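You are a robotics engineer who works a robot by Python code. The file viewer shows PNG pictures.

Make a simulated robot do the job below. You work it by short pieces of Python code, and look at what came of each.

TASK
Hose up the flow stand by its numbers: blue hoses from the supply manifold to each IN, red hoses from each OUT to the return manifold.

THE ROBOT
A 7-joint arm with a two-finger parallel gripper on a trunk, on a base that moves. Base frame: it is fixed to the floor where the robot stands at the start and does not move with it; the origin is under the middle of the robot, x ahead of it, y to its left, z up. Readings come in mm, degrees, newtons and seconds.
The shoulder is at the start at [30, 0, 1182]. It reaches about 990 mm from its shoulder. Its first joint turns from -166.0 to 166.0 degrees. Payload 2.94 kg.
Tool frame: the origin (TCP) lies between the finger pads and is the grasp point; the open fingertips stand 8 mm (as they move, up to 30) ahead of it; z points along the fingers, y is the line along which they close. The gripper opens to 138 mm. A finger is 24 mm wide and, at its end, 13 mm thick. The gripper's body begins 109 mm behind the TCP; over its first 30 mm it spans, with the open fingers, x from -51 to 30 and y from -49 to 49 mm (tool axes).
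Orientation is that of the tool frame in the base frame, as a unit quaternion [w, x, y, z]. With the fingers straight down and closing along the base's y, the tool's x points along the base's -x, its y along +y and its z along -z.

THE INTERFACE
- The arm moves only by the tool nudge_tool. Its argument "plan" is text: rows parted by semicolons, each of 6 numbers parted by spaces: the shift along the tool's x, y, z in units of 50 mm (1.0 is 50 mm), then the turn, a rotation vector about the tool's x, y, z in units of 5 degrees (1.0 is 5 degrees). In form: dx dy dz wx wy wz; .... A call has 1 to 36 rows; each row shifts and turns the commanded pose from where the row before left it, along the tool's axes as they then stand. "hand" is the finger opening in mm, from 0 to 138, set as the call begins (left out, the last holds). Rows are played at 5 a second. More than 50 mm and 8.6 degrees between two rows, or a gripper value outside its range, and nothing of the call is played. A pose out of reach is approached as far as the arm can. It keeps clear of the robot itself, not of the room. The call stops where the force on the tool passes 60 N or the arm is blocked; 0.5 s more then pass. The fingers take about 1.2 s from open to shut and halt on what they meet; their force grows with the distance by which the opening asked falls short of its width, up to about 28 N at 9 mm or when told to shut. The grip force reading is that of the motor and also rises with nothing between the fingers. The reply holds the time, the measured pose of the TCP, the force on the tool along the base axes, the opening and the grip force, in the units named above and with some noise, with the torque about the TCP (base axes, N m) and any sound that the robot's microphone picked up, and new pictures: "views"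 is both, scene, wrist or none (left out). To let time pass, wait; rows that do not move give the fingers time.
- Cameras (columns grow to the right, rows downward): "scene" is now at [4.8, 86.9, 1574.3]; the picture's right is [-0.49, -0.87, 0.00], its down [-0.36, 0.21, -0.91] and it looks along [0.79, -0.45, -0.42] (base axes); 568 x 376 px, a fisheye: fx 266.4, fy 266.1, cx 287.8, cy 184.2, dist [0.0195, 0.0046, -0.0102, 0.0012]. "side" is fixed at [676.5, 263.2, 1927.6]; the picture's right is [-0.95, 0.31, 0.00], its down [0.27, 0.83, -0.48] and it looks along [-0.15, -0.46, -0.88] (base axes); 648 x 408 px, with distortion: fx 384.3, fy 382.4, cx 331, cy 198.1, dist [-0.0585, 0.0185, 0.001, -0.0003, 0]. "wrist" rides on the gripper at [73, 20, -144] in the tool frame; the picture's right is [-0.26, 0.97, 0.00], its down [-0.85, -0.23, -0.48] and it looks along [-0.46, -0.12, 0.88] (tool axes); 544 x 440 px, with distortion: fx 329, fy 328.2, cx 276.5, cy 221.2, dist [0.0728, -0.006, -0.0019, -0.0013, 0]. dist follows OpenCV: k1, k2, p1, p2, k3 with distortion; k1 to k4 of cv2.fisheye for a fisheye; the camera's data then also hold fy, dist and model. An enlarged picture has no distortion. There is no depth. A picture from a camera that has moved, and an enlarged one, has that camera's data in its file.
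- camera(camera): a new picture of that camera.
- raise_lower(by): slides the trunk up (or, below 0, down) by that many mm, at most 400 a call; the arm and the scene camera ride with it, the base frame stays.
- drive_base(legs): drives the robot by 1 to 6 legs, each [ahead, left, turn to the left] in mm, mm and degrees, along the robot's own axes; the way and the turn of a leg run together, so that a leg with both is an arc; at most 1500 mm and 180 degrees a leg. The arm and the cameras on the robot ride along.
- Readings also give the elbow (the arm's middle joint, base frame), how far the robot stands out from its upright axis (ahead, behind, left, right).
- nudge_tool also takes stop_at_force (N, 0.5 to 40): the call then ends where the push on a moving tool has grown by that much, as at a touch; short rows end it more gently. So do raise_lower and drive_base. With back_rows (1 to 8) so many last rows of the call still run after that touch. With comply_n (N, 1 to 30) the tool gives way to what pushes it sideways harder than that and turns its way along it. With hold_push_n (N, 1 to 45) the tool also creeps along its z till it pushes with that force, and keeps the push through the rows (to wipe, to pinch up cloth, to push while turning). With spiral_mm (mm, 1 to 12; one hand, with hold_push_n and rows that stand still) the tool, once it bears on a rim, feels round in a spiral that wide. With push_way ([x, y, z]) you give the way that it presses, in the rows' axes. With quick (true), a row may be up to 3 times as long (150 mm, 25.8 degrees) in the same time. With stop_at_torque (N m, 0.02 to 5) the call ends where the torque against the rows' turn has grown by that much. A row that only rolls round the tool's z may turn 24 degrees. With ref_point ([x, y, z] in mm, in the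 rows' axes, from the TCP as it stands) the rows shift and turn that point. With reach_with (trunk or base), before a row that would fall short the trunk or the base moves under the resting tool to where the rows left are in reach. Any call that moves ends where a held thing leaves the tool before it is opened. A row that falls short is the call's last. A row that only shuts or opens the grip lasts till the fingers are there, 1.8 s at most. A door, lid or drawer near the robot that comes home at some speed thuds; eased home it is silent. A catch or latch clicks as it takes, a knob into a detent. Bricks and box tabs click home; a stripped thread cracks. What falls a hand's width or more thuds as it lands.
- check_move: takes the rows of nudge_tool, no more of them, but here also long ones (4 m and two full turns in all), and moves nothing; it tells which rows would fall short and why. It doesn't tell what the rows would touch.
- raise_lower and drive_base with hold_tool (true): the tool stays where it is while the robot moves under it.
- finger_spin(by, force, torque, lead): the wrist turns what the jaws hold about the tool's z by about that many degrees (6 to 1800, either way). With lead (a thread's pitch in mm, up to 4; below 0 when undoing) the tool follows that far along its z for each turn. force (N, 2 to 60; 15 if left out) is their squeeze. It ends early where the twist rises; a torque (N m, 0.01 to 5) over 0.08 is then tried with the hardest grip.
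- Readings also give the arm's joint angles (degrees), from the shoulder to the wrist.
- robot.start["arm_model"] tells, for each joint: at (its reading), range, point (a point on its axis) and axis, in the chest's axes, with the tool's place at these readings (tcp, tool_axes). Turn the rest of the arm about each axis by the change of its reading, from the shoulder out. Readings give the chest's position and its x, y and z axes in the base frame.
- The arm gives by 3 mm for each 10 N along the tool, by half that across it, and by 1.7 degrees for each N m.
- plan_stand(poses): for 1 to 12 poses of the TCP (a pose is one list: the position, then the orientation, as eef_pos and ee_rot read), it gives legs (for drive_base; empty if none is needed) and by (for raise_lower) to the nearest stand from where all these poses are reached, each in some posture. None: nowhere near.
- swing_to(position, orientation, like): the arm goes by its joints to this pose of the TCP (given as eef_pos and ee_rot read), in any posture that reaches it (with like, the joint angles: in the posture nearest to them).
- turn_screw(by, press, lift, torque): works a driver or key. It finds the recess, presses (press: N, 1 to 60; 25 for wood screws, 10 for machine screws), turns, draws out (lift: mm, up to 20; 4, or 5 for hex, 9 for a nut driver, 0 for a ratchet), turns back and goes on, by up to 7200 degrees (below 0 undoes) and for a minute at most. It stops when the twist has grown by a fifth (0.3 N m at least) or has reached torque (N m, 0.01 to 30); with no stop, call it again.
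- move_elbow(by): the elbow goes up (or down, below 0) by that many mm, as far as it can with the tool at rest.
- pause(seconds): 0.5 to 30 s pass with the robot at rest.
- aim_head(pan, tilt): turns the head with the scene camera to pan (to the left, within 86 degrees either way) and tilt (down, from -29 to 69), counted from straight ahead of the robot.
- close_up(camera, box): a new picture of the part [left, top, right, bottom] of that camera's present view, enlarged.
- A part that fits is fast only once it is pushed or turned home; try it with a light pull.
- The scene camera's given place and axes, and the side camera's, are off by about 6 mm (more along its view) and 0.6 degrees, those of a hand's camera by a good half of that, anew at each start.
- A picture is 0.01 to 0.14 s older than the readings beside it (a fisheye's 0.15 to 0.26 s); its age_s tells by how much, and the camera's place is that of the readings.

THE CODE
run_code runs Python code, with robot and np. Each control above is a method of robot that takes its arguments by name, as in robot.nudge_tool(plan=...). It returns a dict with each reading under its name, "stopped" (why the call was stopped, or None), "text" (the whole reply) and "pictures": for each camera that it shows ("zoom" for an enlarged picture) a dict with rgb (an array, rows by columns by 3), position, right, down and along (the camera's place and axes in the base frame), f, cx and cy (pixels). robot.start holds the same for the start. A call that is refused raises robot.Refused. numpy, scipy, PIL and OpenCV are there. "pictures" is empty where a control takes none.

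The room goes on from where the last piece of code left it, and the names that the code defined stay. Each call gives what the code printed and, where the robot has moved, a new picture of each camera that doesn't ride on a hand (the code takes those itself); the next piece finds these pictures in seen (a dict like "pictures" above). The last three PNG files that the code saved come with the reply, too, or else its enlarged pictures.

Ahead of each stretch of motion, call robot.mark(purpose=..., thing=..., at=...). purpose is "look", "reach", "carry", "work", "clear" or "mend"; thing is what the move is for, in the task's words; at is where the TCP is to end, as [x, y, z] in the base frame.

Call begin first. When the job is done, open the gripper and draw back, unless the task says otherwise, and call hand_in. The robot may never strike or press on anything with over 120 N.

Request:
begin()

```text
The code runs in /workdir/runs/start0.
time: 0.0
eef_pos: [116.2, -312.0, 1324.5]
ee_rot: [0.0, 0.0, 1.0, 0.0]
contact_force: [-0.1, -0.5, -0.1]
torque: [0.0, 0.0, 0.03]
opening: 138.0
grip_force: 0.2
joint angles: [10.8, -16.2, -48.9, 96.1, -12.2, 94.6, -59.5]
elbow: [-54.9, -10.9, 1533.1]
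trunk travel left (down, up): [-402.0, 52.0]
robot x, y, heading: [-3.9, -0.6, -0.1]
stands out: [283.0, 283.0, 283.0, 405.0]
chest position: [-0.3, 0.6, 1182.4]
chest axes: [[1.0, 0.0, 0.0], [0.0, 1.0, 0.0], [0.0, 0.0, 1.0]]
head pan, tilt: [-29.6, 24.7]
at 0 s; pictures: scene, side
```

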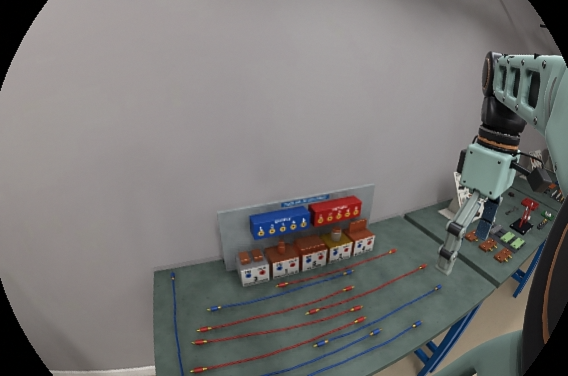

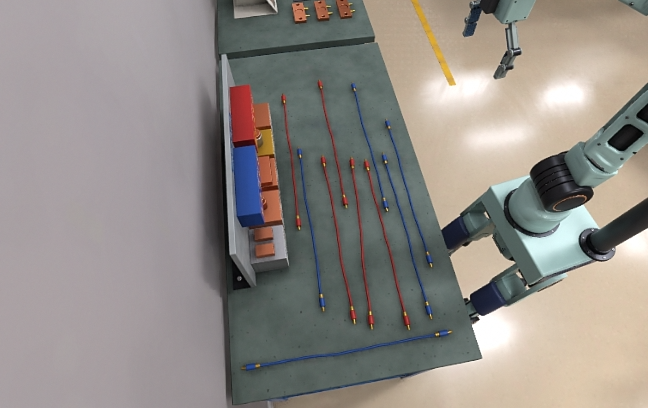

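```python
print(robot.start.keys())
for k,v in robot.start.items():
    if k not in('pictures','text'): print(k, v)
for k,p in robot.start['pictures'].items():
    print(k,{a:(b if a!='rgb' else b.shape) for a,b in p.items()})
from PIL import Image
r=robot.close_up(camera='scene',box=[215,180,385,295])
z=r['pictures']['zoom']; print({a:(b if a!='rgb' else b.shape) for a,b in z.items()})
Image.fromarray(z['rgb']).save('a.png')
```

```text
dict_keys(['stopped', 'text', 'time', 'eef_pos', 'ee_rot', 'contact_force', 'torque', 'opening', 'grip_force', 'joint angles', 'elbow', 'trunk travel left (down, up)', 'robot x, y, heading', 'stands out', 'chest position', 'chest axes', 'head pan, tilt', 'pictures', 'arm_model'])
stopped None
time 0.0
eef_pos [116.2, -312.0, 1324.5]
ee_rot [0.0, 0.0, 1.0, 0.0]
contact_force [-0.1, -0.5, -0.1]
torque [0.0, 0.0, 0.03]
opening 138.0
grip_force 0.2
joint angles [10.8, -16.2, -48.9, 96.1, -12.2, 94.6, -59.5]
elbow [-54.9, -10.9, 1533.1]
trunk travel left (down, up) [-402.0, 52.0]
robot x, y, heading [-3.9, -0.6, -0.1]
stands out [283.0, 283.0, 283.0, 405.0]
chest position [-0.3, 0.6, 1182.4]
chest axes [[1.0, 0.0, 0.0], [0.0, 1.0, 0.0], [0.0, 0.0, 1.0]]
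head pan, tilt [-29.6, 24.7]
arm_model {'at': [10.75, -16.25, -48.91, 96.11, -12.21, 94.63, -59.5], 'range': [[-164.0, 164.0], [-84.0, 118.0], [-147.0, 147.0], [2.0, 147.0], [-164.0, 164.0], [-115.0, 115.0], [-172.0, 172.0]], 'point': [[30.0, 0.0, -140.0], [30.0, 0.0, 0.0], [0.3, 5.6, 103.7], [-52.5, -10.6, 351.9], [-3.5, -108.1, 394.3], [116.9, -312.5, 413.5], [116.9, -312.5, 343.5]], 'axis': [[0.0, 0.0, -1.0], [0.1866, 0.9824, 0.0], [-0.2748, 0.0522, 0.9601], [0.8335, 0.5107, 0.2109], [0.5058, -0.8589, 0.0807], [0.8617, 0.5075, 0.0], [0.0, 0.0001, -1.0]], 'slides': [False, False, False, False, False, False, False], 'tcp': [116.9, -312.5, 141.5], 'tool_axes': [[-1.0, 0.0001, 0.0], [0.0001, 1.0, 0.0001], [0.0, 0.0001, -1.0]]}
scene {'position': array([   4.8,   86.9, 1574.3]), 'right': array([-0.4937, -0.8697,  0.    ]), 'down': array([-0.3637,  0.2065, -0.9083]), 'along': array([ 0.7899, -0.4484, -0.4183]), 'f': 266.4, 'cx': 287.8, 'cy': 184.2, 'fy': 266.1, 'dist': array([ 0.0195,  0.0046, -0.0102,  0.0012]), 'model': 'fisheye', 'age_s': 0.188, 'rgb': (376, 568, 3)}
wrist {'position': array([  44.6, -292.7, 1467.4]), 'right': array([0.2606, 0.9655, 0.001 ]), 'down': array([ 0.8484, -0.2295,  0.477 ]), 'along': array([ 0.4607, -0.1235, -0.8789]), 'f': 329.0, 'cx': 276.5, 'cy': 221.2, 'fy': 328.2, 'dist': array([ 0.0728, -0.006 , -0.0019, -0.0013,  0.    ]), 'model': 'radial', 'age_s': 0.02, 'rgb': (440, 544, 3)}
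side {'position': array([ 676.5,  263.2, 1927.6]), 'right': array([-0.951 ,  0.3091,  0.    ]), 'down': array([ 0.2711,  0.834 , -0.4806]), 'along': array([-0.1485, -0.457 , -0.877 ]), 'f': 384.3, 'cx': 331.0, 'cy': 198.1, 'fy': 382.4, 'dist': array([-0.0585,  0.0185,  0.001 , -0.0003,  0.    ]), 'model': 'radial', 'age_s': 0.091, 'rgb': (408, 648, 3)}
{'position': array([   4.8,   86.9, 1574.3]), 'right': array([-0.4937, -0.8697,  0.    ]), 'down': array([-0.3637,  0.2065, -0.9083]), 'along': array([ 0.7899, -0.4484, -0.4183]), 'f': 810.0, 'cx': 240.2, 'cy': 103.5, 'age_s': 0.188, 'rgb': (568, 568, 3)}
at 0 s; pictures: a.png
```

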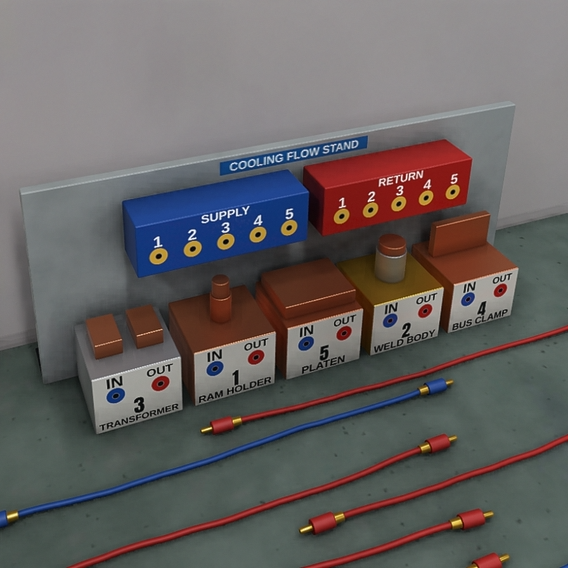

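```python
import cv2, pickle, os
def zoom(cam,box,name=None):
    r=robot.close_up(camera=cam,box=list(box))
    z=r['pictures']['zoom']
    if name: Image.fromarray(z['rgb']).save(name)
    return z
Z={}
Z['s1']=zoom('side',[210,60,490,408],'a.png')
Z['s2']=zoom('side',[215,70,315,290],'b.png')
Z['c1']=zoom('scene',[150,230,460,376],'c.png')
for k,z in Z.items(): print(k,{a:(b if a!='rgb' else b.shape) for a,b in z.items()})
```

```text
s1 {'position': array([ 676.5,  263.2, 1927.6]), 'right': array([-0.951 ,  0.3091,  0.    ]), 'down': array([ 0.2711,  0.834 , -0.4806]), 'along': array([-0.1485, -0.457 , -0.877 ]), 'f': 441.7, 'cx': 301.2, 'cy': 162.4, 'age_s': 0.091, 'rgb': (411, 648, 3)}
s2 {'position': array([ 676.5,  263.2, 1927.6]), 'right': array([-0.951 ,  0.3091,  0.    ]), 'down': array([ 0.2711,  0.834 , -0.4806]), 'along': array([-0.1485, -0.457 , -0.877 ]), 'f': 706.5, 'cx': 446.5, 'cy': 239.5, 'age_s': 0.091, 'rgb': (411, 648, 3)}
c1 {'position': array([   4.8,   86.9, 1574.3]), 'right': array([-0.4937, -0.8697,  0.    ]), 'down': array([-0.3637,  0.2065, -0.9083]), 'along': array([ 0.7899, -0.4484, -0.4183]), 'f': 346.1, 'cx': 241.7, 'cy': 72.0, 'age_s': 0.188, 'rgb': (568, 568, 3)}
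at 0 s; pictures: a.png, b.png, c.png
```

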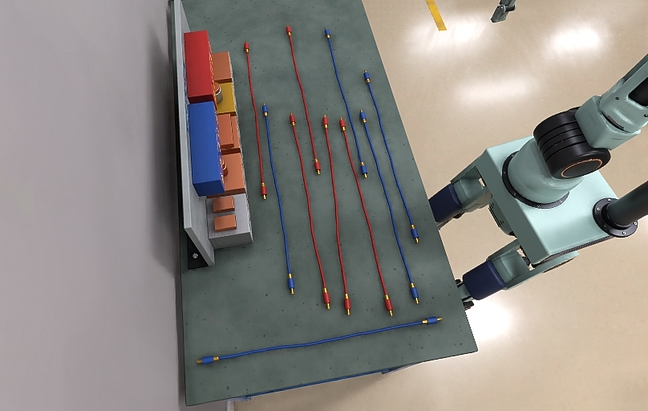

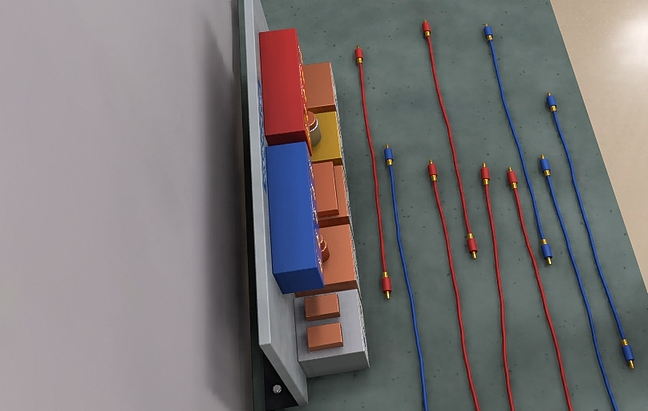

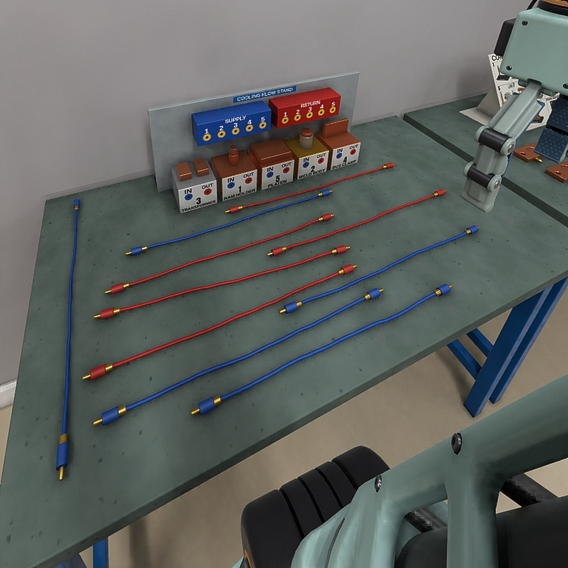

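```python
Z['s3']=zoom('side',[305,275,455,370],'a.png')
Z['c2']=zoom('scene',[235,235,295,290],'b.png')
Z['c3']=zoom('scene',[185,315,245,376],'c.png')
for k in ['s3','c2','c3']: z=Z[k]; print(k,{a:(b if a!='rgb' else b.shape) for a,b in z.items()})
```

```text
s3 {'position': array([ 676.5,  263.2, 1927.6]), 'right': array([-0.951 ,  0.3091,  0.    ]), 'down': array([ 0.2711,  0.834 , -0.4806]), 'along': array([-0.1485, -0.457 , -0.877 ]), 'f': 1610.4, 'cx': 114.8, 'cy': -324.5, 'age_s': 0.091, 'rgb': (411, 648, 3)}
c2 {'position': array([   4.8,   86.9, 1574.3]), 'right': array([-0.4937, -0.8697,  0.    ]), 'down': array([-0.3637,  0.2065, -0.9083]), 'along': array([ 0.7899, -0.4484, -0.4183]), 'f': 2118.9, 'cx': 478.1, 'cy': -370.4, 'age_s': 0.188, 'rgb': (568, 568, 3)}
c3 {'position': array([   4.8,   86.9, 1574.3]), 'right': array([-0.4937, -0.8697,  0.    ]), 'down': array([-0.3637,  0.2065, -0.9083]), 'along': array([ 0.7899, -0.4484, -0.4183]), 'f': 1475.8, 'cx': 777.6, 'cy': -792.8, 'age_s': 0.188, 'rgb': (568, 568, 3)}
at 0 s; pictures: a.png, b.png, c.png
```

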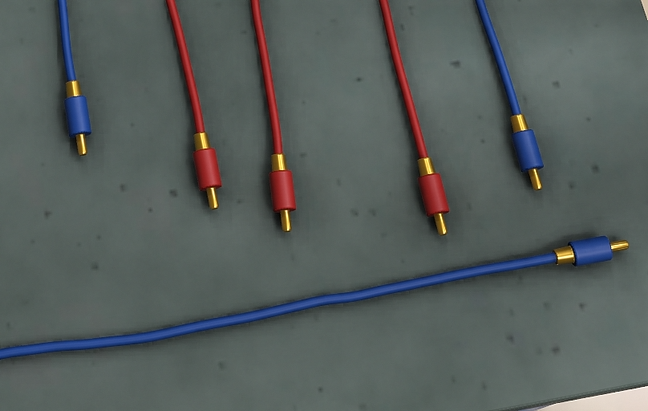

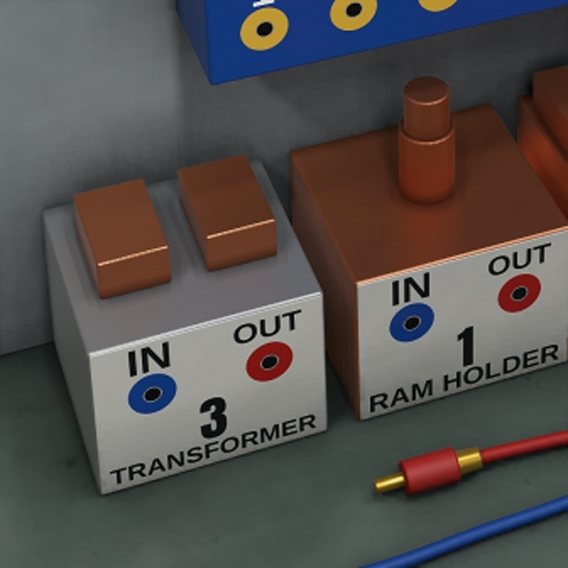

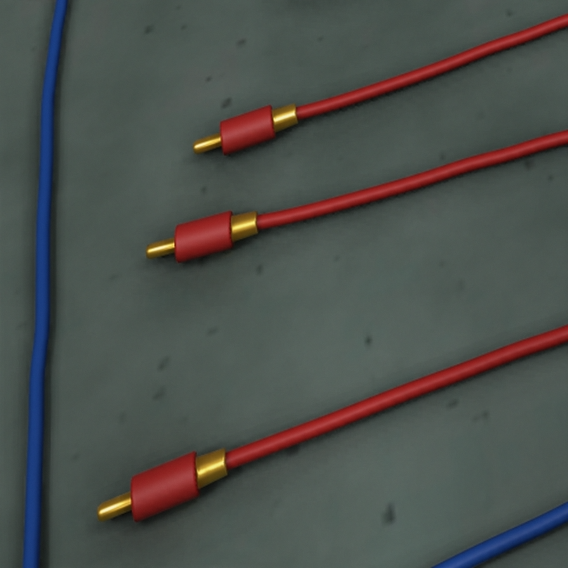

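```python
from scipy.spatial.transform import Rotation as Rot
from scipy.optimize import least_squares
from scipy import ndimage as ndi
np.set_printoptions(precision=2,suppress=True,linewidth=160)
def camR(p):
    R=np.array([p['right'],p['down'],p['along']],float)
    U,_,Vt=np.linalg.svd(R); return U@Vt
def Kmat(p): return np.array([[p['f'],0,p['cx']],[0,p.get('fy',p['f']),p['cy']],[0,0,1.]])
def ray(p,u,v):
    pt=np.array([[[u,v]]],float)
    if 'dist' in p:
        if p['model']=='fisheye': n=cv2.fisheye.undistortPoints(pt,Kmat(p),np.array(p['dist']))[0,0]
        else: n=cv2.undistortPoints(pt,Kmat(p),np.array(p['dist']))[0,0]
    else: n=np.array([(u-p['cx'])/p['f'],(v-p['cy'])/p['f']])
    d=camR(p).T@np.array([n[0],n[1],1]); return np.array(p['position'],float),d/np.linalg.norm(d)
def proj(p,P):
    P=np.atleast_2d(np.array(P,float)); c=(P-p['position'])@camR(p).T
    if 'dist' in p:
        if p['model']=='fisheye': o=cv2.fisheye.projectPoints(c[None],np.zeros(3),np.zeros(3),Kmat(p),np.array(p['dist']))[0][0]
        else: o=cv2.projectPoints(c,np.zeros(3),np.zeros(3),Kmat(p),np.array(p['dist']))[0][:,0]
    else: o=c[:,:2]/c[:,2:]*p['f']+[p['cx'],p['cy']]
    return o
def tri(rays):
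    A=np.zeros((3,3));b=np.zeros(3)
    for o,d in rays:
        M=np.eye(3)-np.outer(d,d);A+=M;b+=M@o
    P=np.linalg.solve(A,b)
    return P,[np.linalg.norm(np.cross(P-o,d)) for o,d in rays]
def onz(p,u,v,z):
    o,d=ray(p,u,v); return o+d*(z-o[2])/d[2]
S0=robot.start['pictures']['side'];C0=robot.start['pictures']['scene']
# nipple tips seen in s3 and c3
for a,b in [((214,207),(194,148)),((287,231),(147,252)),((443,234),(98,514))]:
    print(tri([ray(Z['s3'],*a),ray(Z['c3'],*b)]))
for a,b in [((207,169),(247,130)),((283,190),(203,237)),((433,193),(164,487))]:
    print(tri([ray(Z['s3'],*a),ray(Z['c3'],*b)]))
```

```text
(array([552.99, 100.38, 851.08]), [np.float64(6.405413798569083), np.float64(6.4054137985690485)])
(array([513.38, 128.38, 850.66]), [np.float64(6.041231513174531), np.float64(6.041231513174542)])
(array([418.51, 160.94, 849.68]), [np.float64(6.15184186776017), np.float64(6.151841867760185)])
(array([549.39,  76.13, 850.95]), [np.float64(6.098981042116838), np.float64(6.098981042116837)])
(array([506.9 , 104.26, 851.7 ]), [np.float64(6.398041414644131), np.float64(6.398041414644098)])
(array([414.63, 135.97, 850.41]), [np.float64(6.5410895596137655), np.float64(6.541089559613832)])
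at 0 s; pictures: none, as the robot has not moved
```

```python
def big(p,s=2):
    return np.array(Image.fromarray(p['rgb']).resize((p['rgb'].shape[1]*s,p['rgb'].shape[0]*s),Image.BICUBIC))
# hose ends in the side picture (approx. centre of sleeve)
ends={'B1':[(301,153),(322,303)],'R1':[(283,99),(298,222)],'R2':[(321,85),(345,200)],'R3':[(323,161),(353,315)],'R4':[(352,163),(371,320)],
'R5':[(367,165),(407,321)],'B2':[(354,88),(386,204)],'B3':[(385,159),(429,310)],'B4':[(388,125),(429,259)],'B5':[(442,334),(252,367)]}
P0={}
tiles=[]
for h,e in ends.items():
    for i,(u,v) in enumerate(e):
        z=zoom('side',[u-20,v-20,u+20,v+20]); Z[('side',h,i)]=z
        P0[h,i]=onz(S0,u,v,851)
        uv=proj(C0,P0[h,i])[0]
        print(h,i,P0[h,i],uv,z['f'],z['rgb'].shape)
        tiles.append(z['rgb'][:,118:529][::2,::2])
Image.fromarray(np.vstack([np.hstack(tiles[i*5:i*5+5]) for i in range(4)])).save('a.png')
Image.fromarray(big(robot.start['pictures']['wrist'])).save('b.png')
```

```text
B1 0 [ 537.09 -497.72  851.  ] [350.77 271.94] 3907.4 (411, 648, 3)
B1 1 [621.5   12.85 851.  ] [217.09 307.  ] 3874.4 (411, 648, 3)
R1 0 [ 533.59 -758.17  851.  ] [394.6  249.52] 3850.0 (411, 648, 3)
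R1 1 [ 617.3  -248.91  851.  ] [284.99 283.28] 3915.8 (411, 648, 3)
R2 0 [ 376.8  -782.99  851.  ] [424.78 265.89] 3858.1 (411, 648, 3)
R2 1 [ 453.88 -277.48  851.  ] [316.4  309.78] 3924.2 (411, 648, 3)
R3 0 [ 475.47 -442.75  851.  ] [350.18 286.95] 3915.8 (411, 648, 3)
R3 1 [550.39  70.81 851.  ] [207.2  327.72] 3858.1 (411, 648, 3)
R4 0 [ 385.05 -404.81  851.  ] [358.44 306.88] 3907.4 (411, 648, 3)
R4 1 [508.13  98.92 851.  ] [202.77 340.47] 3841.9 (411, 648, 3)
R5 0 [ 339.82 -381.64  851.  ] [361.99 318.39] 3907.4 (411, 648, 3)
R5 1 [415.49 132.39 851.  ] [201.5  368.14] 3825.8 (411, 648, 3)
B2 0 [ 261.63 -729.03  851.  ] [439.02 286.6 ] 3858.1 (411, 648, 3)
B2 1 [ 334.88 -223.57  851.  ] [323.59 342.1 ] 3915.8 (411, 648, 3)
B3 0 [ 272.99 -385.81  851.  ] [376.43 330.9 ] 3899.1 (411, 648, 3)
B3 1 [345.56 124.09 851.  ] [212.37 387.34] 3833.9 (411, 648, 3)
B4 0 [ 207.04 -520.31  851.  ] [417.6  322.88] 3874.4 (411, 648, 3)
B4 1 [282.66 -12.63 851.  ] [268.56 387.54] 3882.6 (411, 648, 3)
B5 0 [339.02 194.31 851.  ] [189.04 397.08] 3794.2 (411, 648, 3)
B5 1 [844.58 116.61 851.  ] [176.07 274.83] 3778.5 (411, 648, 3)
at 0 s; pictures: a.png, b.png
```

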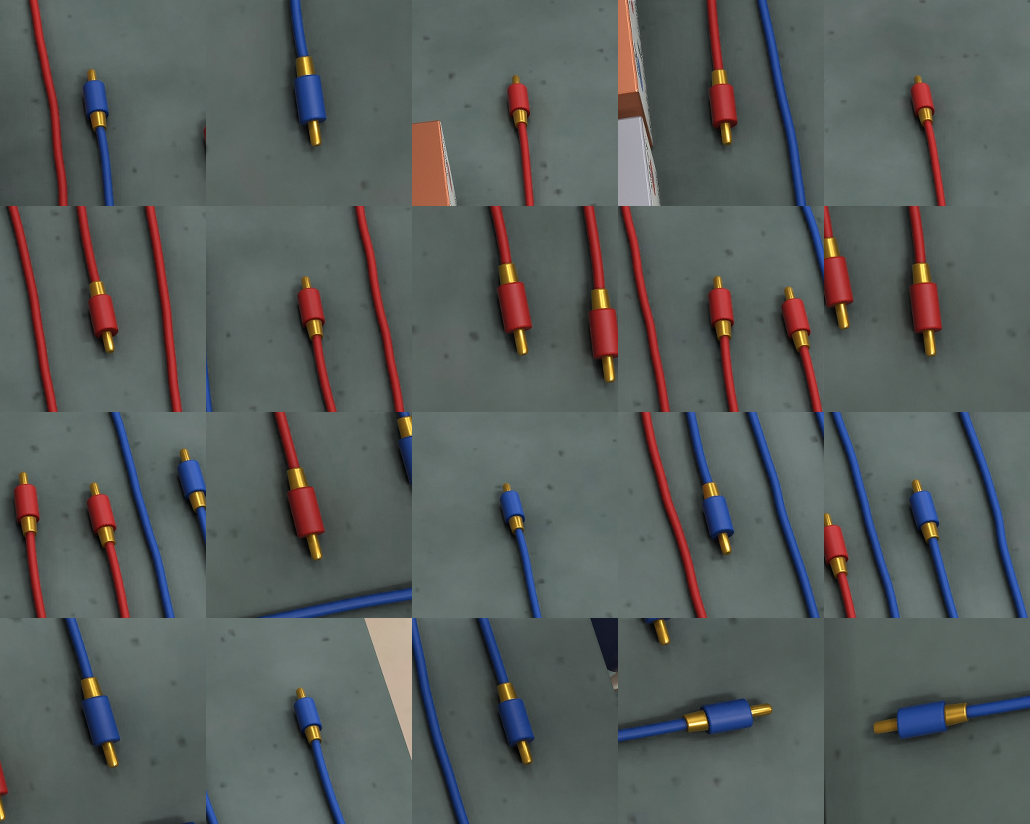

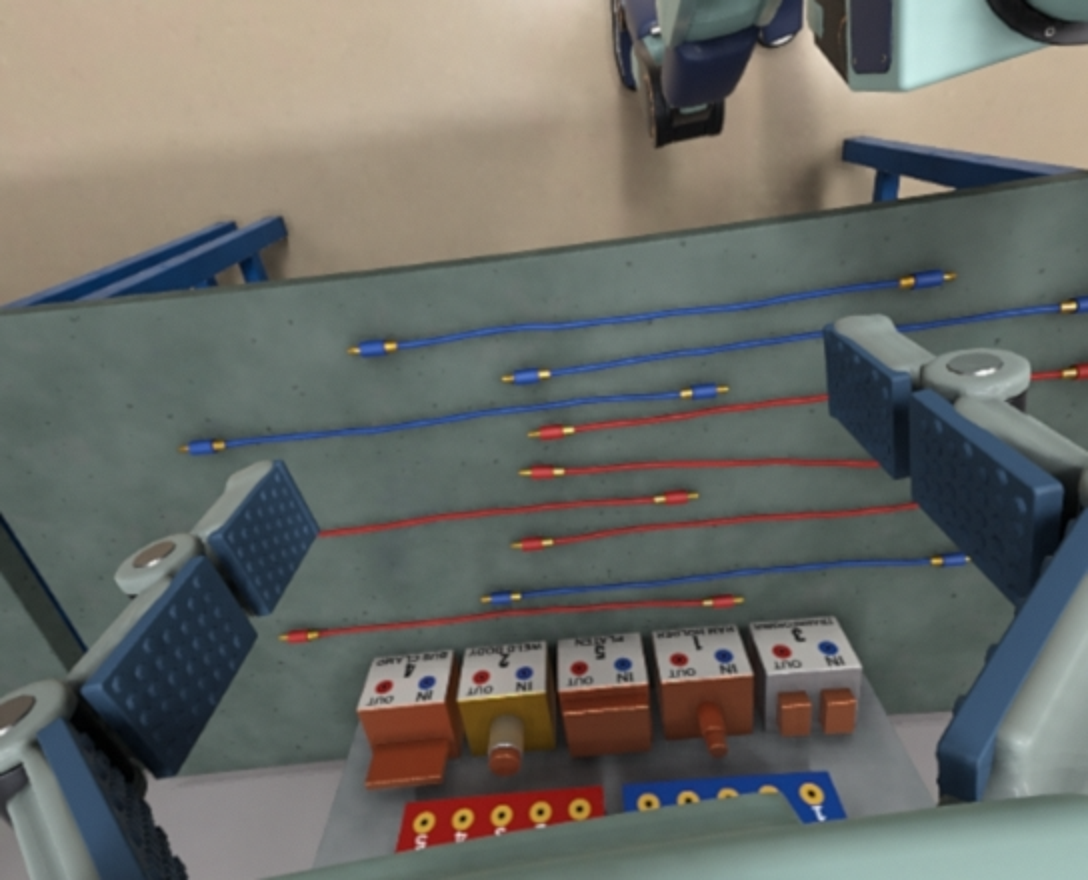

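```python
W0=robot.start['pictures']['wrist']
def masks(rgb):
    f=cv2.GaussianBlur(rgb.astype(np.float32),(0,0),1.0); r,g,b=f[...,0],f[...,1],f[...,2]
    s=r+g+b+1e-3
    red=((r-g)/(s)>0.17)&((g-b)/s<0.09)&(r>45)
    blue=((b-r)/s>0.17)&((b-g)/s>0.09)&(b>40)
    brass=((r-b)/s>0.12)&((g-b)/s>0.10)&(r>50)
    return red,blue,brass
def sleeve(z,col,P,dia=17,dbg=None):
    red,blue,brass=masks(z['rgb']); m=red if col=='R' else blue
    uv=proj(z,P)[0]; dist=np.dot(np.array(P)-z['position'],z['along']); px=z['f']/dist
    k=max(3,int(dia*0.58*px))|1
    mo=cv2.morphologyEx(ndi.binary_fill_holes(m).astype(np.uint8),cv2.MORPH_OPEN,cv2.getStructuringElement(cv2.MORPH_ELLIPSE,(k,k)))
    lab,n=ndi.label(mo)
    if n==0: return None
    cs=np.array(ndi.center_of_mass(mo,lab,range(1,n+1)))[:,::-1]
    j=np.argmin(np.linalg.norm(cs-uv,axis=1))
    core=(lab==j+1).astype(np.uint8)
    kk=max(3,int(4*px))|1
    k2=max(3,int(2*px))|1
    m2=cv2.morphologyEx(m.astype(np.uint8),cv2.MORPH_OPEN,np.ones((k2,k2),np.uint8))
    full=(cv2.dilate(core,np.ones((kk,kk),np.uint8))>0)&(m2>0)
    pts=np.argwhere(full)[:,::-1].astype(np.int32)
    hull=cv2.convexHull(pts); M=cv2.moments(hull)
    c=np.array([M['m10']/M['m00'],M['m01']/M['m00']])
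    if dbg is not None:
        cv2.polylines(dbg,[hull],True,(0,255,0),1); cv2.circle(dbg,tuple(int(round(x)) for x in c),2,(255,255,0),-1)
    return c,hull
def inview(p,P,m=6):
    uv=proj(p,P)[0];H,W=p['rgb'].shape[:2]
    return (m<uv[0]<W-m and m<uv[1]<H-m),uv
obs={}
for cam,p in [('side',S0),('scene',C0),('wrist',W0)]:
    tiles=[]
    for key,P in P0.items():
        ok,uv=inview(p,P)
        t=np.zeros((200,200,3),np.uint8)
        if ok:
            H,W=p['rgb'].shape[:2]
            z=Z.get((cam,)+key)
            if z is None:
                z=zoom(cam,[max(0,uv[0]-22),max(0,uv[1]-22),min(W,uv[0]+22),min(H,uv[1]+22)]); Z[(cam,)+key]=z
            d=z['rgb'].copy()
            s=sleeve(z,key[0][0],P,dbg=d)
            if s is not None: obs[(cam,)+key]=s[0]
            h,w=d.shape[:2];q=min(h,w)
            t=cv2.resize(d[(h-q)//2:(h+q)//2,(w-q)//2:(w+q)//2],(200,200),interpolation=cv2.INTER_AREA)
        cv2.putText(t,f'{key[0]}.{key[1]}',(2,14),0,0.5,(255,255,255),1)
        tiles.append(t)
    Image.fromarray(np.vstack([np.hstack(tiles[i*5:i*5+5]) for i in range(4)])).save(f'{cam}.png')
```

```text
at 0 s; pictures: side.png, scene.png, wrist.png
```

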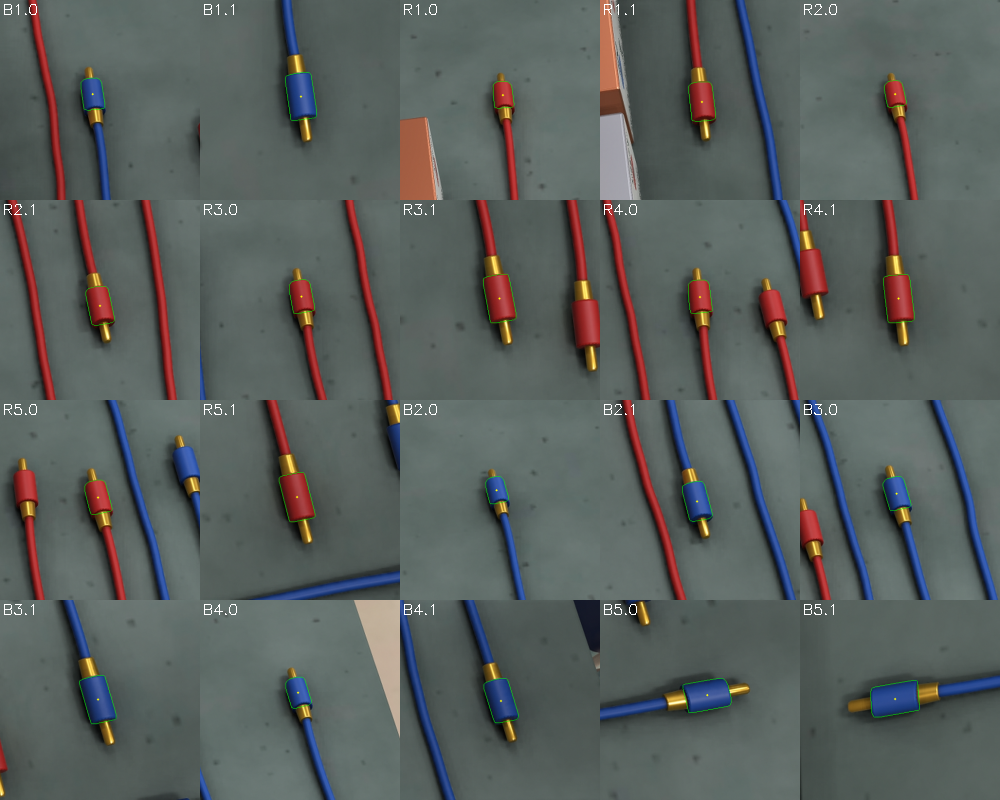

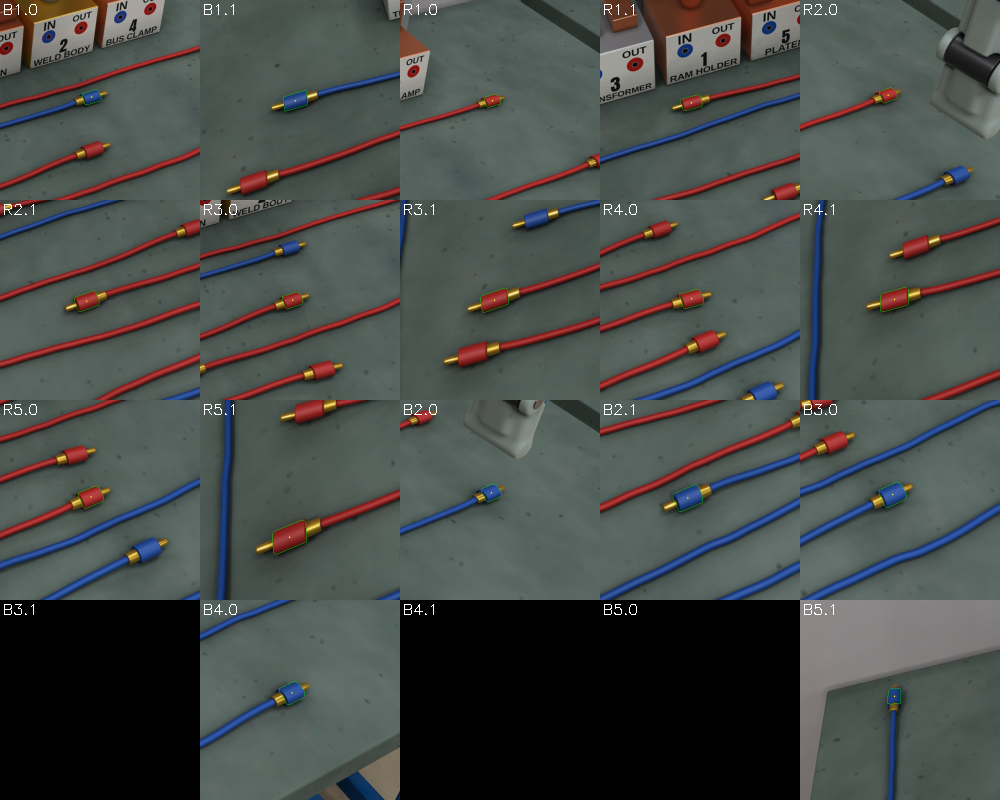

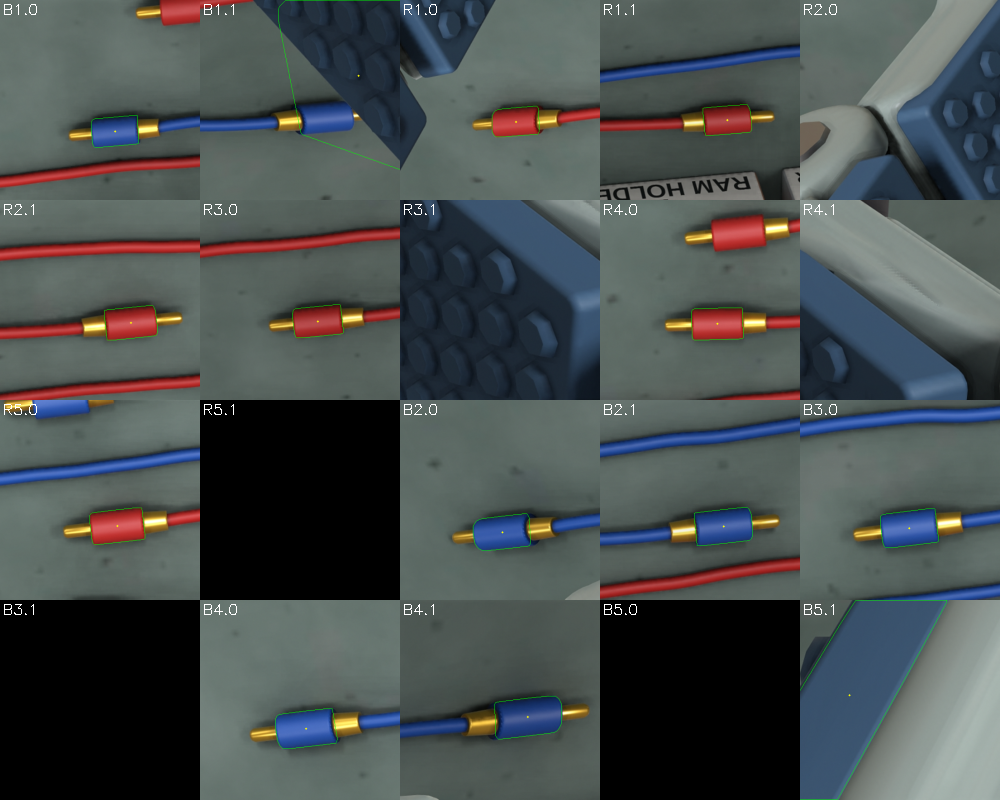

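```python
for k in [('wrist','B1',1),('wrist','B5',1)]: obs.pop(k,None)
Z['w1']=zoom('wrist',[170,300,320,430],'a.png')
Z['w2']=zoom('wrist',[290,300,440,430],'b.png')
Z['c4']=zoom('scene',[235,190,380,295],'c.png')
for k in ['w1','w2','c4']: z=Z[k]; print(k,z['f'],z['cx'],z['cy'],z['rgb'].shape,z['position'])
```

```text
w1 1151.9 380.1 -274.0 (442, 544, 3) [  44.6 -292.7 1467.4]
w2 1146.3 -31.1 -270.7 (442, 544, 3) [  44.6 -292.7 1467.4]
c4 956.2 203.1 53.8 (568, 568, 3) [   4.8   86.9 1574.3]
at 0 s; pictures: a.png, b.png, c.png
```

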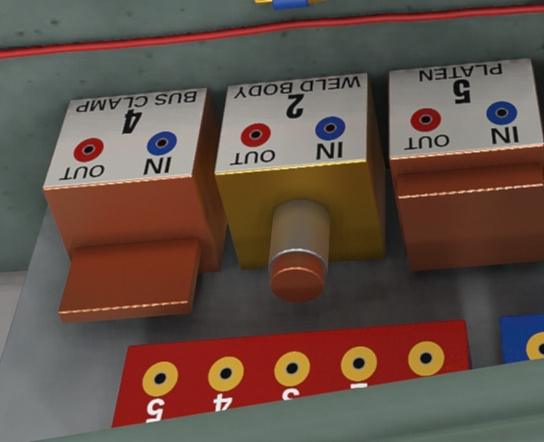

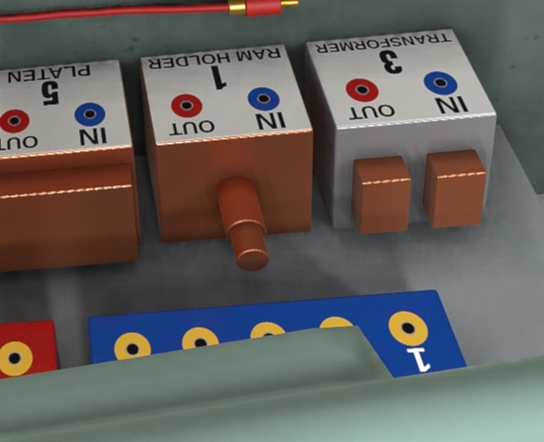

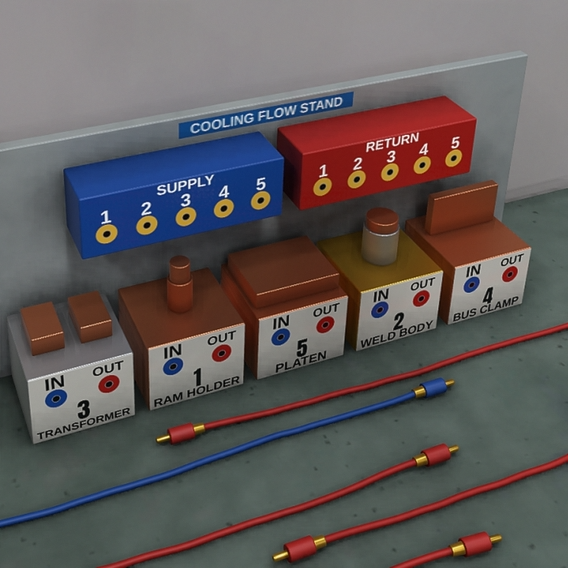

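```python
pc={'I3':(56,398),'O3':(108,384),'I1':(173,366),'O1':(221,353),'I5':(280,337),'O5':(325,325),'I2':(379,310),'O2':(421,298),'I4':(471,285),'O4':(509,274),
'S1':(106,234),'S2':(146,225),'S3':(185,216),'S4':(223,208),'S5':(260,200),'T1':(322,187),'T2':(356,179),'T3':(390,172),'T4':(422,165),'T5':(453,158)}
pw={'O4':('w1',89,150),'I4':('w1',161,143),'O2':('w1',255,134),'I2':('w1',330,128),'O5':('w1',426,119),'I5':('w1',501,112),'O1':('w2',186,105),'I1':('w2',263,98),'O3':('w2',361,89),'I3':('w2',440,83),
'T5':('w1',159,378),'T4':('w1',226,373),'T3':('w1',291,368),'T2':('w1',358,363),'T1':('w1',426,358),'S1':('w2',407,329)}
def ringfit(z,name,uv,dbg=None):
    red,blue,brass=masks(z['rgb']); m={'I':blue,'O':red,'S':brass,'T':brass}[name[0]]
    if name[0]=='T':
        f=cv2.GaussianBlur(z['rgb'].astype(np.float32),(0,0),1.0); m=(f[...,1]>0.5*f[...,0])&(f[...,2]<0.62*f[...,0])&(f[...,1]>60)
    m=ndi.binary_fill_holes(m); lab,n=ndi.label(m)
    j=lab[int(round(uv[1])),int(round(uv[0]))]
    if j==0: return None
    cs,_=cv2.findContours((lab==j).astype(np.uint8),cv2.RETR_EXTERNAL,cv2.CHAIN_APPROX_NONE)
    e=cv2.fitEllipse(max(cs,key=len))
    if dbg is not None: cv2.ellipse(dbg,e,(0,255,0),1)
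    return np.array(e[0]),e
def dirpt(p,u,v,d=700):
    o,dd=ray(p,u,v); return o+dd*d
ringsz={}
for cam,p,src in [('scene',C0,{k:('c4',)+v for k,v in pc.items()}),('wrist',W0,pw)]:
    tiles=[]
    for name in pc:
        t=np.zeros((160,160,3),np.uint8)
        if name in src:
            zz,u,v=src[name]; P=dirpt(Z[zz],u,v); uv=proj(p,P)[0]
            z=zoom(cam,[uv[0]-16,uv[1]-16,uv[0]+16,uv[1]+16]); Z[cam,name]=z
            d=z['rgb'].copy(); q=proj(z,P)[0]; s=ringfit(z,name,q,d)
            if s is not None: obs[cam,name]=s[0]; ringsz[cam,name]=s[1]
            t=cv2.getRectSubPix(d,(160,160),tuple(map(float,q)))
        tiles.append(t)
    Image.fromarray(np.vstack([np.hstack(tiles[i*5:i*5+5]) for i in range(4)])).save(f'{cam}.png')
```

```text
at 0 s; pictures: scene.png, wrist.png
```

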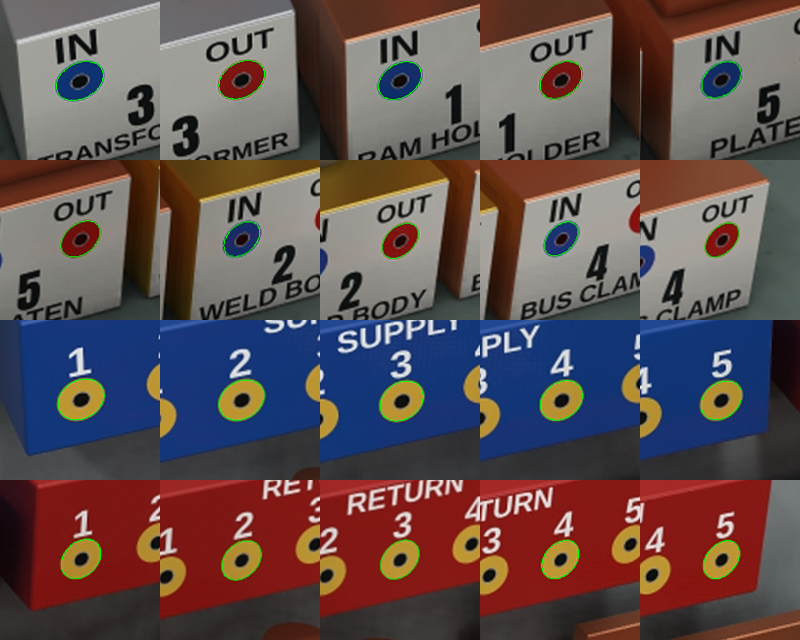

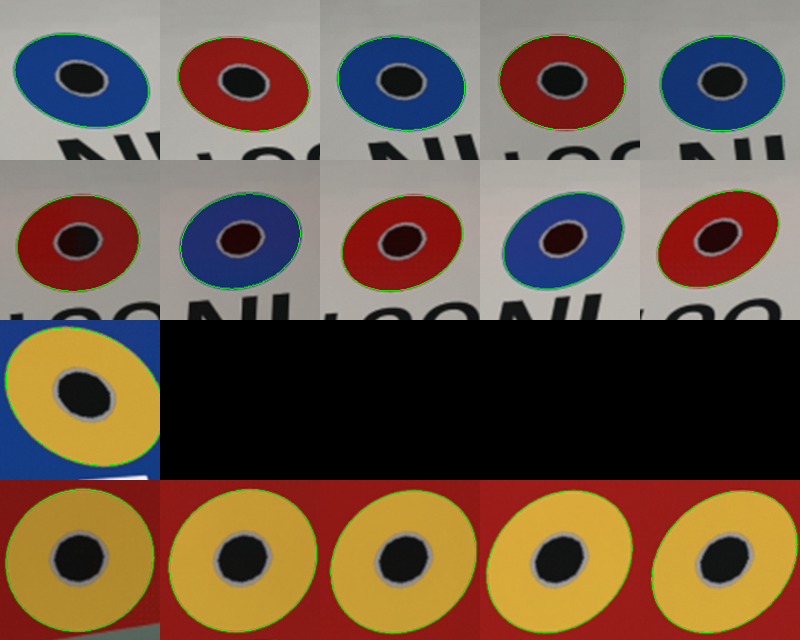

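```python
cams=['side','scene','wrist']; CP={'side':S0,'scene':C0,'wrist':W0}
def adj(p,c):
    q=dict(p); R=camR(p); dR=Rot.from_rotvec(np.radians(c[3:6])).as_matrix()
    q['position']=np.array(p['position'])+R.T@c[:3]
    R2=dR.T@R
    q['right'],q['down'],q['along']=R2; return q
plugkeys=list(P0); portkeys=list(pc)
def nrm(z,uv): return (np.array(uv)-[z['cx'],z['cy']])/z['f']
O=[]
for k,uv in obs.items():
    key=k[1:] if len(k)==3 else k[1]
    O.append((k[0],key,nrm(Z[k],uv)))
Pinit={}
for k in portkeys:
    if ('wrist',k) in obs: Pinit[k]=tri([ray(Z['scene',k],*obs['scene',k]),ray(Z['wrist',k],*obs['wrist',k])])[0]
print({k:v for k,v in Pinit.items()})
def unpack(x):
    cc={c:x[6*i:6*i+6] for i,c in enumerate(cams)}
    zt=x[18]; yaw=x[19]; zl,zu,dl,du=x[20:24]
    n=np.array([np.cos(np.radians(yaw)),np.sin(np.radians(yaw)),0]); t=np.array([-n[1],n[0],0])
    pts={}
    for i,k in enumerate(plugkeys): pts[k]=np.array([x[24+2*i],x[25+2*i],zt])
    for i,k in enumerate(portkeys):
        lo=k[0] in 'IO'
        pts[k]=n*(dl if lo else du)+t*x[64+i]+[0,0,zl if lo else zu]
    return cc,pts
def res(x):
    cc,pts=unpack(x); r=[]
    A={c:adj(CP[c],cc[c]) for c in cams}; RR={c:camR(A[c]) for c in cams}
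    for c,k,n in O:
        v=RR[c]@(pts[k]-A[c]['position']); r+=list((v[:2]/v[2]-n)*v[2]/0.4)
    for c in cams:
        s=0.55 if c=='wrist' else 1
        r+=list(cc[c][:3]/(np.array([3.5,3.5,6])*s))+list(cc[c][3:]/(0.4*s))
    return np.array(r)
x0=np.r_[np.zeros(18),851,-9,900,1020,730,750,np.concatenate([P0[k][:2] for k in plugkeys]),np.linspace(0,-400,10),np.linspace(0,-400,10)]
sol=least_squares(res,x0,loss='soft_l1'); cc,pts=unpack(sol.x)
print(cc,sol.x[18:24]); print(np.std(res(sol.x)))
cov=np.linalg.inv(sol.jac.T@sol.jac); print(np.sqrt(np.diag(cov))[:26])
for k,v in pts.items(): print(k,v)
print(sol.x[64:], np.diff(sol.x[64:]))
```

```text
{'I3': array([ 683.12, -134.38,  895.69]), 'O3': array([ 675.3 , -186.31,  895.95]), 'I1': array([ 665.42, -252.03,  896.28]), 'O1': array([ 657.47, -303.62,  896.71]), 'I5': array([ 647.49, -369.04,  897.18]), 'O5': array([ 639.92, -420.63,  897.38]), 'I2': array([ 629.86, -485.62,  897.97]), 'O2': array([ 622.09, -536.87,  898.23]), 'I4': array([ 612.06, -601.56,  898.92]), 'O4': array([ 604.31, -652.53,  899.28]), 'S1': array([ 710.12, -207.09, 1043.07]), 'T1': array([ 674.43, -433.86, 1044.7 ]), 'T2': array([ 668.05, -473.  , 1045.1 ]), 'T3': array([ 661.85, -512.13, 1045.44]), 'T4': array([ 655.47, -550.88, 1045.91]), 'T5': array([ 648.99, -589.55, 1046.45])}
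{'side': array([-0.32, -2.08, -1.63, -0.21,  0.06, -0.52]), 'scene': array([-1.45,  0.4 ,  7.53,  0.46,  0.07, -0.25]), 'wrist': array([ 0.11, -0.55, -0.55,  0.29, -0.1 , -0.07])} [ 862.47   -7.94  901.78 1045.43  691.17  731.02]
0.4654182960970004
[2.95 3.15 4.77 0.1  0.13 0.17 2.13 2.16 3.   0.09 0.17 0.09 1.8  1.85 2.61 0.11 0.12 0.15 4.42 0.18 4.37 3.66 3.72 3.86 3.4  3.09]
('B1', 0) [ 544.05 -491.94  862.47]
('B1', 1) [618.91  17.46 862.47]
('R1', 0) [ 535.74 -746.55  862.47]
('R1', 1) [ 617.08 -238.23  862.47]
('R2', 0) [ 386.23 -775.81  862.47]
('R2', 1) [ 457.6  -265.72  862.47]
('R3', 0) [ 477.14 -434.74  862.47]
('R3', 1) [548.73  75.13 862.47]
('R4', 0) [ 388.46 -398.24  862.47]
('R4', 1) [507.15 102.75 862.47]
('R5', 0) [ 344.59 -376.04  862.47]
('R5', 1) [415.29 134.   862.47]
('B2', 0) [ 268.76 -727.27  862.47]
('B2', 1) [ 339.95 -216.99  862.47]
('B3', 0) [ 278.07 -383.83  862.47]
('B3', 1) [346.15 126.58 862.47]
('B4', 0) [ 212.44 -518.44  862.47]
('B4', 1) [283.53  -8.15 862.47]
('B5', 0) [333.12 195.75 862.47]
('B5', 1) [843.21 121.96 862.47]
I3 [ 678.78 -136.82  901.78]
O3 [ 671.6  -188.25  901.78]
I1 [ 662.5  -253.45  901.78]
O1 [ 655.34 -304.77  901.78]
I5 [ 646.24 -369.98  901.78]
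O5 [ 639.07 -421.4   901.78]
I2 [ 629.98 -486.51  901.78]
O2 [ 622.81 -537.89  901.78]
I4 [ 613.72 -603.05  901.78]
O4 [ 606.55 -654.41  901.78]
S1 [ 709.02 -208.45 1045.43]
S2 [ 703.48 -248.12 1045.43]
S3 [ 697.96 -287.72 1045.43]
S4 [ 692.45 -327.2  1045.43]
S5 [ 686.93 -366.72 1045.43]
T1 [ 677.31 -435.67 1045.43]
T2 [ 671.79 -475.25 1045.43]
T3 [ 666.26 -514.84 1045.43]
T4 [ 660.76 -554.25 1045.43]
T5 [ 655.25 -593.78 1045.43]
[ -41.7   -93.63 -159.46 -211.28 -277.12 -329.03 -394.78 -446.65 -512.45 -564.3  -108.46 -148.52 -188.5  -228.36 -268.27 -337.88 -377.85 -417.82 -457.62
 -497.53] [-51.93 -65.83 -51.82 -65.83 -51.92 -65.75 -51.87 -65.79 -51.86 455.84 -40.06 -39.98 -39.86 -39.91 -69.61 -39.97 -39.97 -39.79 -39.91]
at 0 s; pictures: none, as the robot has not moved
```

```python
CC={k:v.copy() for k,v in cc.items()}
YAW=sol.x[19]; N=np.array([np.cos(np.radians(YAW)),np.sin(np.radians(YAW)),0]); T=np.array([-N[1],N[0],0]); UP=np.array([0,0,1.])
def ab(P): P=np.array(P); return np.array([P@N,P@T,P[2]])
def W(a,b,z): return N*a+T*b+UP*z
Sa=adj(S0,CC['side'])
for uv in [(375,41),(482,358),(233,405),(218,58),(430,205)]:
    print(uv,ab(onz(Sa,*uv,853.5)))
for k in plugkeys: print(k,ab(pts[k]))
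z=zoom('side',[400,140,648,340],'a.png')
z=zoom('side',[440,0,560,90],'b.png')
z=zoom('scene',[400,110,568,290],'c.png')
```

```text
(375, 41) [ 224.1  -931.08  853.5 ]
(482, 358) [217.76 318.65 853.5 ]
(233, 405) [870.28 319.05 853.5 ]
(218, 58) [ 872.01 -935.75  853.5 ]
(430, 205) [ 224.56 -146.29  853.5 ]
('B1', 0) [ 606.81 -412.03  862.47]
('B1', 1) [610.55 102.83 862.47]
('R1', 0) [ 633.77 -665.35  862.47]
('R1', 1) [ 644.08 -150.66  862.47]
('R2', 0) [ 489.74 -714.99  862.47]
('R2', 1) [ 489.93 -199.93  862.47]
('R3', 0) [ 532.65 -364.63  862.47]
('R3', 1) [533.08 150.25 862.47]
('R4', 0) [ 439.77 -340.73  862.47]
('R4', 1) [488.09 171.85 862.47]
('R5', 0) [ 393.25 -324.81  862.47]
('R5', 1) [392.78 190.1  862.47]
('B2', 0) [ 366.69 -683.15  862.47]
('B2', 1) [ 366.68 -167.93  862.47]
('B3', 0) [ 328.45 -341.71  862.47]
('B3', 1) [325.33 173.21 862.47]
('B4', 0) [ 282.05 -484.11  862.47]
('B4', 1) [281.93  31.11 862.47]
('B5', 0) [302.87 239.91 862.47]
('B5', 1) [818.26 237.33 862.47]
at 0 s; pictures: a.png, b.png, c.png
```

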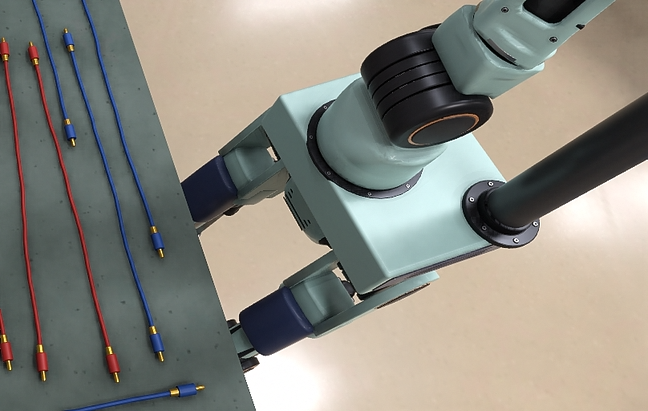

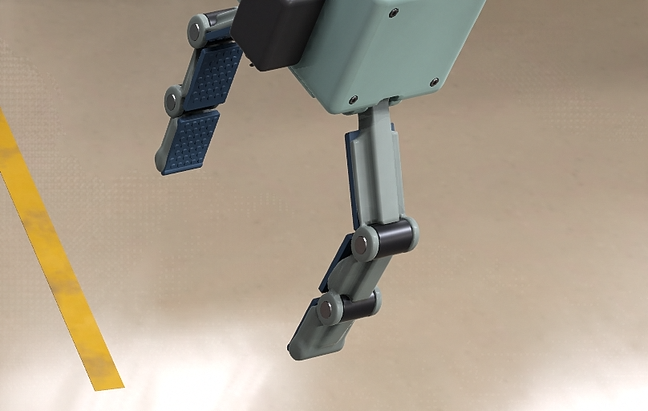

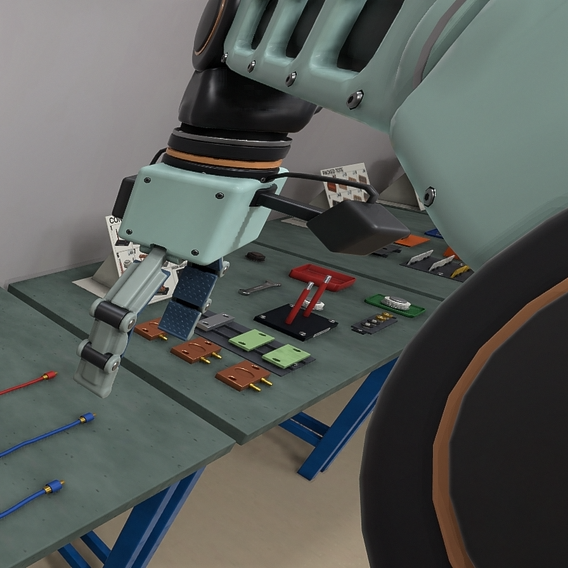

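```python
def q2R(q): return Rot.from_quat([q[1],q[2],q[3],q[0]]).as_matrix()
def R2q(R): q=Rot.from_matrix(R).as_quat(); return [q[3],q[0],q[1],q[2]]
Rdown=np.diag([-1.,1,-1])
def toolR(psi,phi,roll=0):
    # psi: heading of the plug's tip (deg, base), phi: lean of the fingers toward the tip
    return Rot.from_euler('z',psi,degrees=True).as_matrix()@Rot.from_euler('x',roll,degrees=True).as_matrix()@Rot.from_euler('y',-phi,degrees=True).as_matrix()@Rdown
print(toolR(0,20))
def angles(R):
    M=R@Rdown.T
    psi,roll,mphi=Rot.from_matrix(M).as_euler('ZXY',degrees=True); return np.array([psi,-mphi,roll])
rs=[robot.camera(camera='wrist') for i in range(6)]
print(rs[0].keys())
for r in rs: print(r.get('time'),r.get('eef_pos'),r.get('ee_rot'),r['pictures']['wrist']['position'],r['pictures']['wrist']['along'])
def torows(p0,R0,poses):
    rows=[];p=np.array(p0,float);R=R0
    for P,Q in poses:
        d=R.T@(P-p)/50; w=np.degrees(Rot.from_matrix(R.T@Q).as_rotvec())/5
        rows.append(np.r_[d,w]); p=np.array(P,float);R=Q
    return np.array(rows)
def txt(rows): return '; '.join(' '.join(f'{v:.5f}' for v in r) for r in rows)
p0=np.array(robot.start['eef_pos']);R0=q2R(robot.start['ee_rot'])
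for phi in (20,25):
    Rg=toolR(YAW,phi); G=pts['B5',1]+[0,0,-3]-Rg[:,2]*29
    print(G,robot.check_move(plan=txt(torows(p0,R0,[(G+[0,0,80],Rg),(G,Rg)])))['text'])
```

```text
[[-0.94  0.    0.34]
 [ 0.    1.    0.  ]
 [-0.34  0.   -0.94]]
dict_keys(['stopped', 'text', 'taken', 'pictures'])
None None None [  44.6 -292.7 1467.4] [ 0.46 -0.12 -0.88]
None None None [  44.6 -292.7 1467.4] [ 0.46 -0.12 -0.88]
None None None [  44.6 -292.7 1467.4] [ 0.46 -0.12 -0.88]
None None None [  44.6 -292.7 1467.4] [ 0.46 -0.12 -0.88]
None None None [  44.6 -292.7 1467.4] [ 0.46 -0.12 -0.88]
None None None [  44.6 -292.7 1467.4] [ 0.46 -0.12 -0.88]
[833.39 123.33 886.72] would fall short: row 1, 2 (row 1: the arm would meet the robot's body; short by 897.0 mm and 21.0 degrees; no clear posture reaches the last pose from here; it does with the base 100.0 mm ahead and 0.0 to the left; it does with the tool turned by [17.0, -24.0, 7.0] degrees about the base axes; with reach_with the robot looks for a place from which the rows are in reach)
[831.07 123.66 885.75] would fall short: row 1, 2 (row 1: the arm would meet the robot's body; short by 897.0 mm and 26.0 degrees; another posture of the arm reaches the last pose; with reach_with the robot looks for a place from which the rows are in reach)
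at 0 s; pictures: scene, side
```

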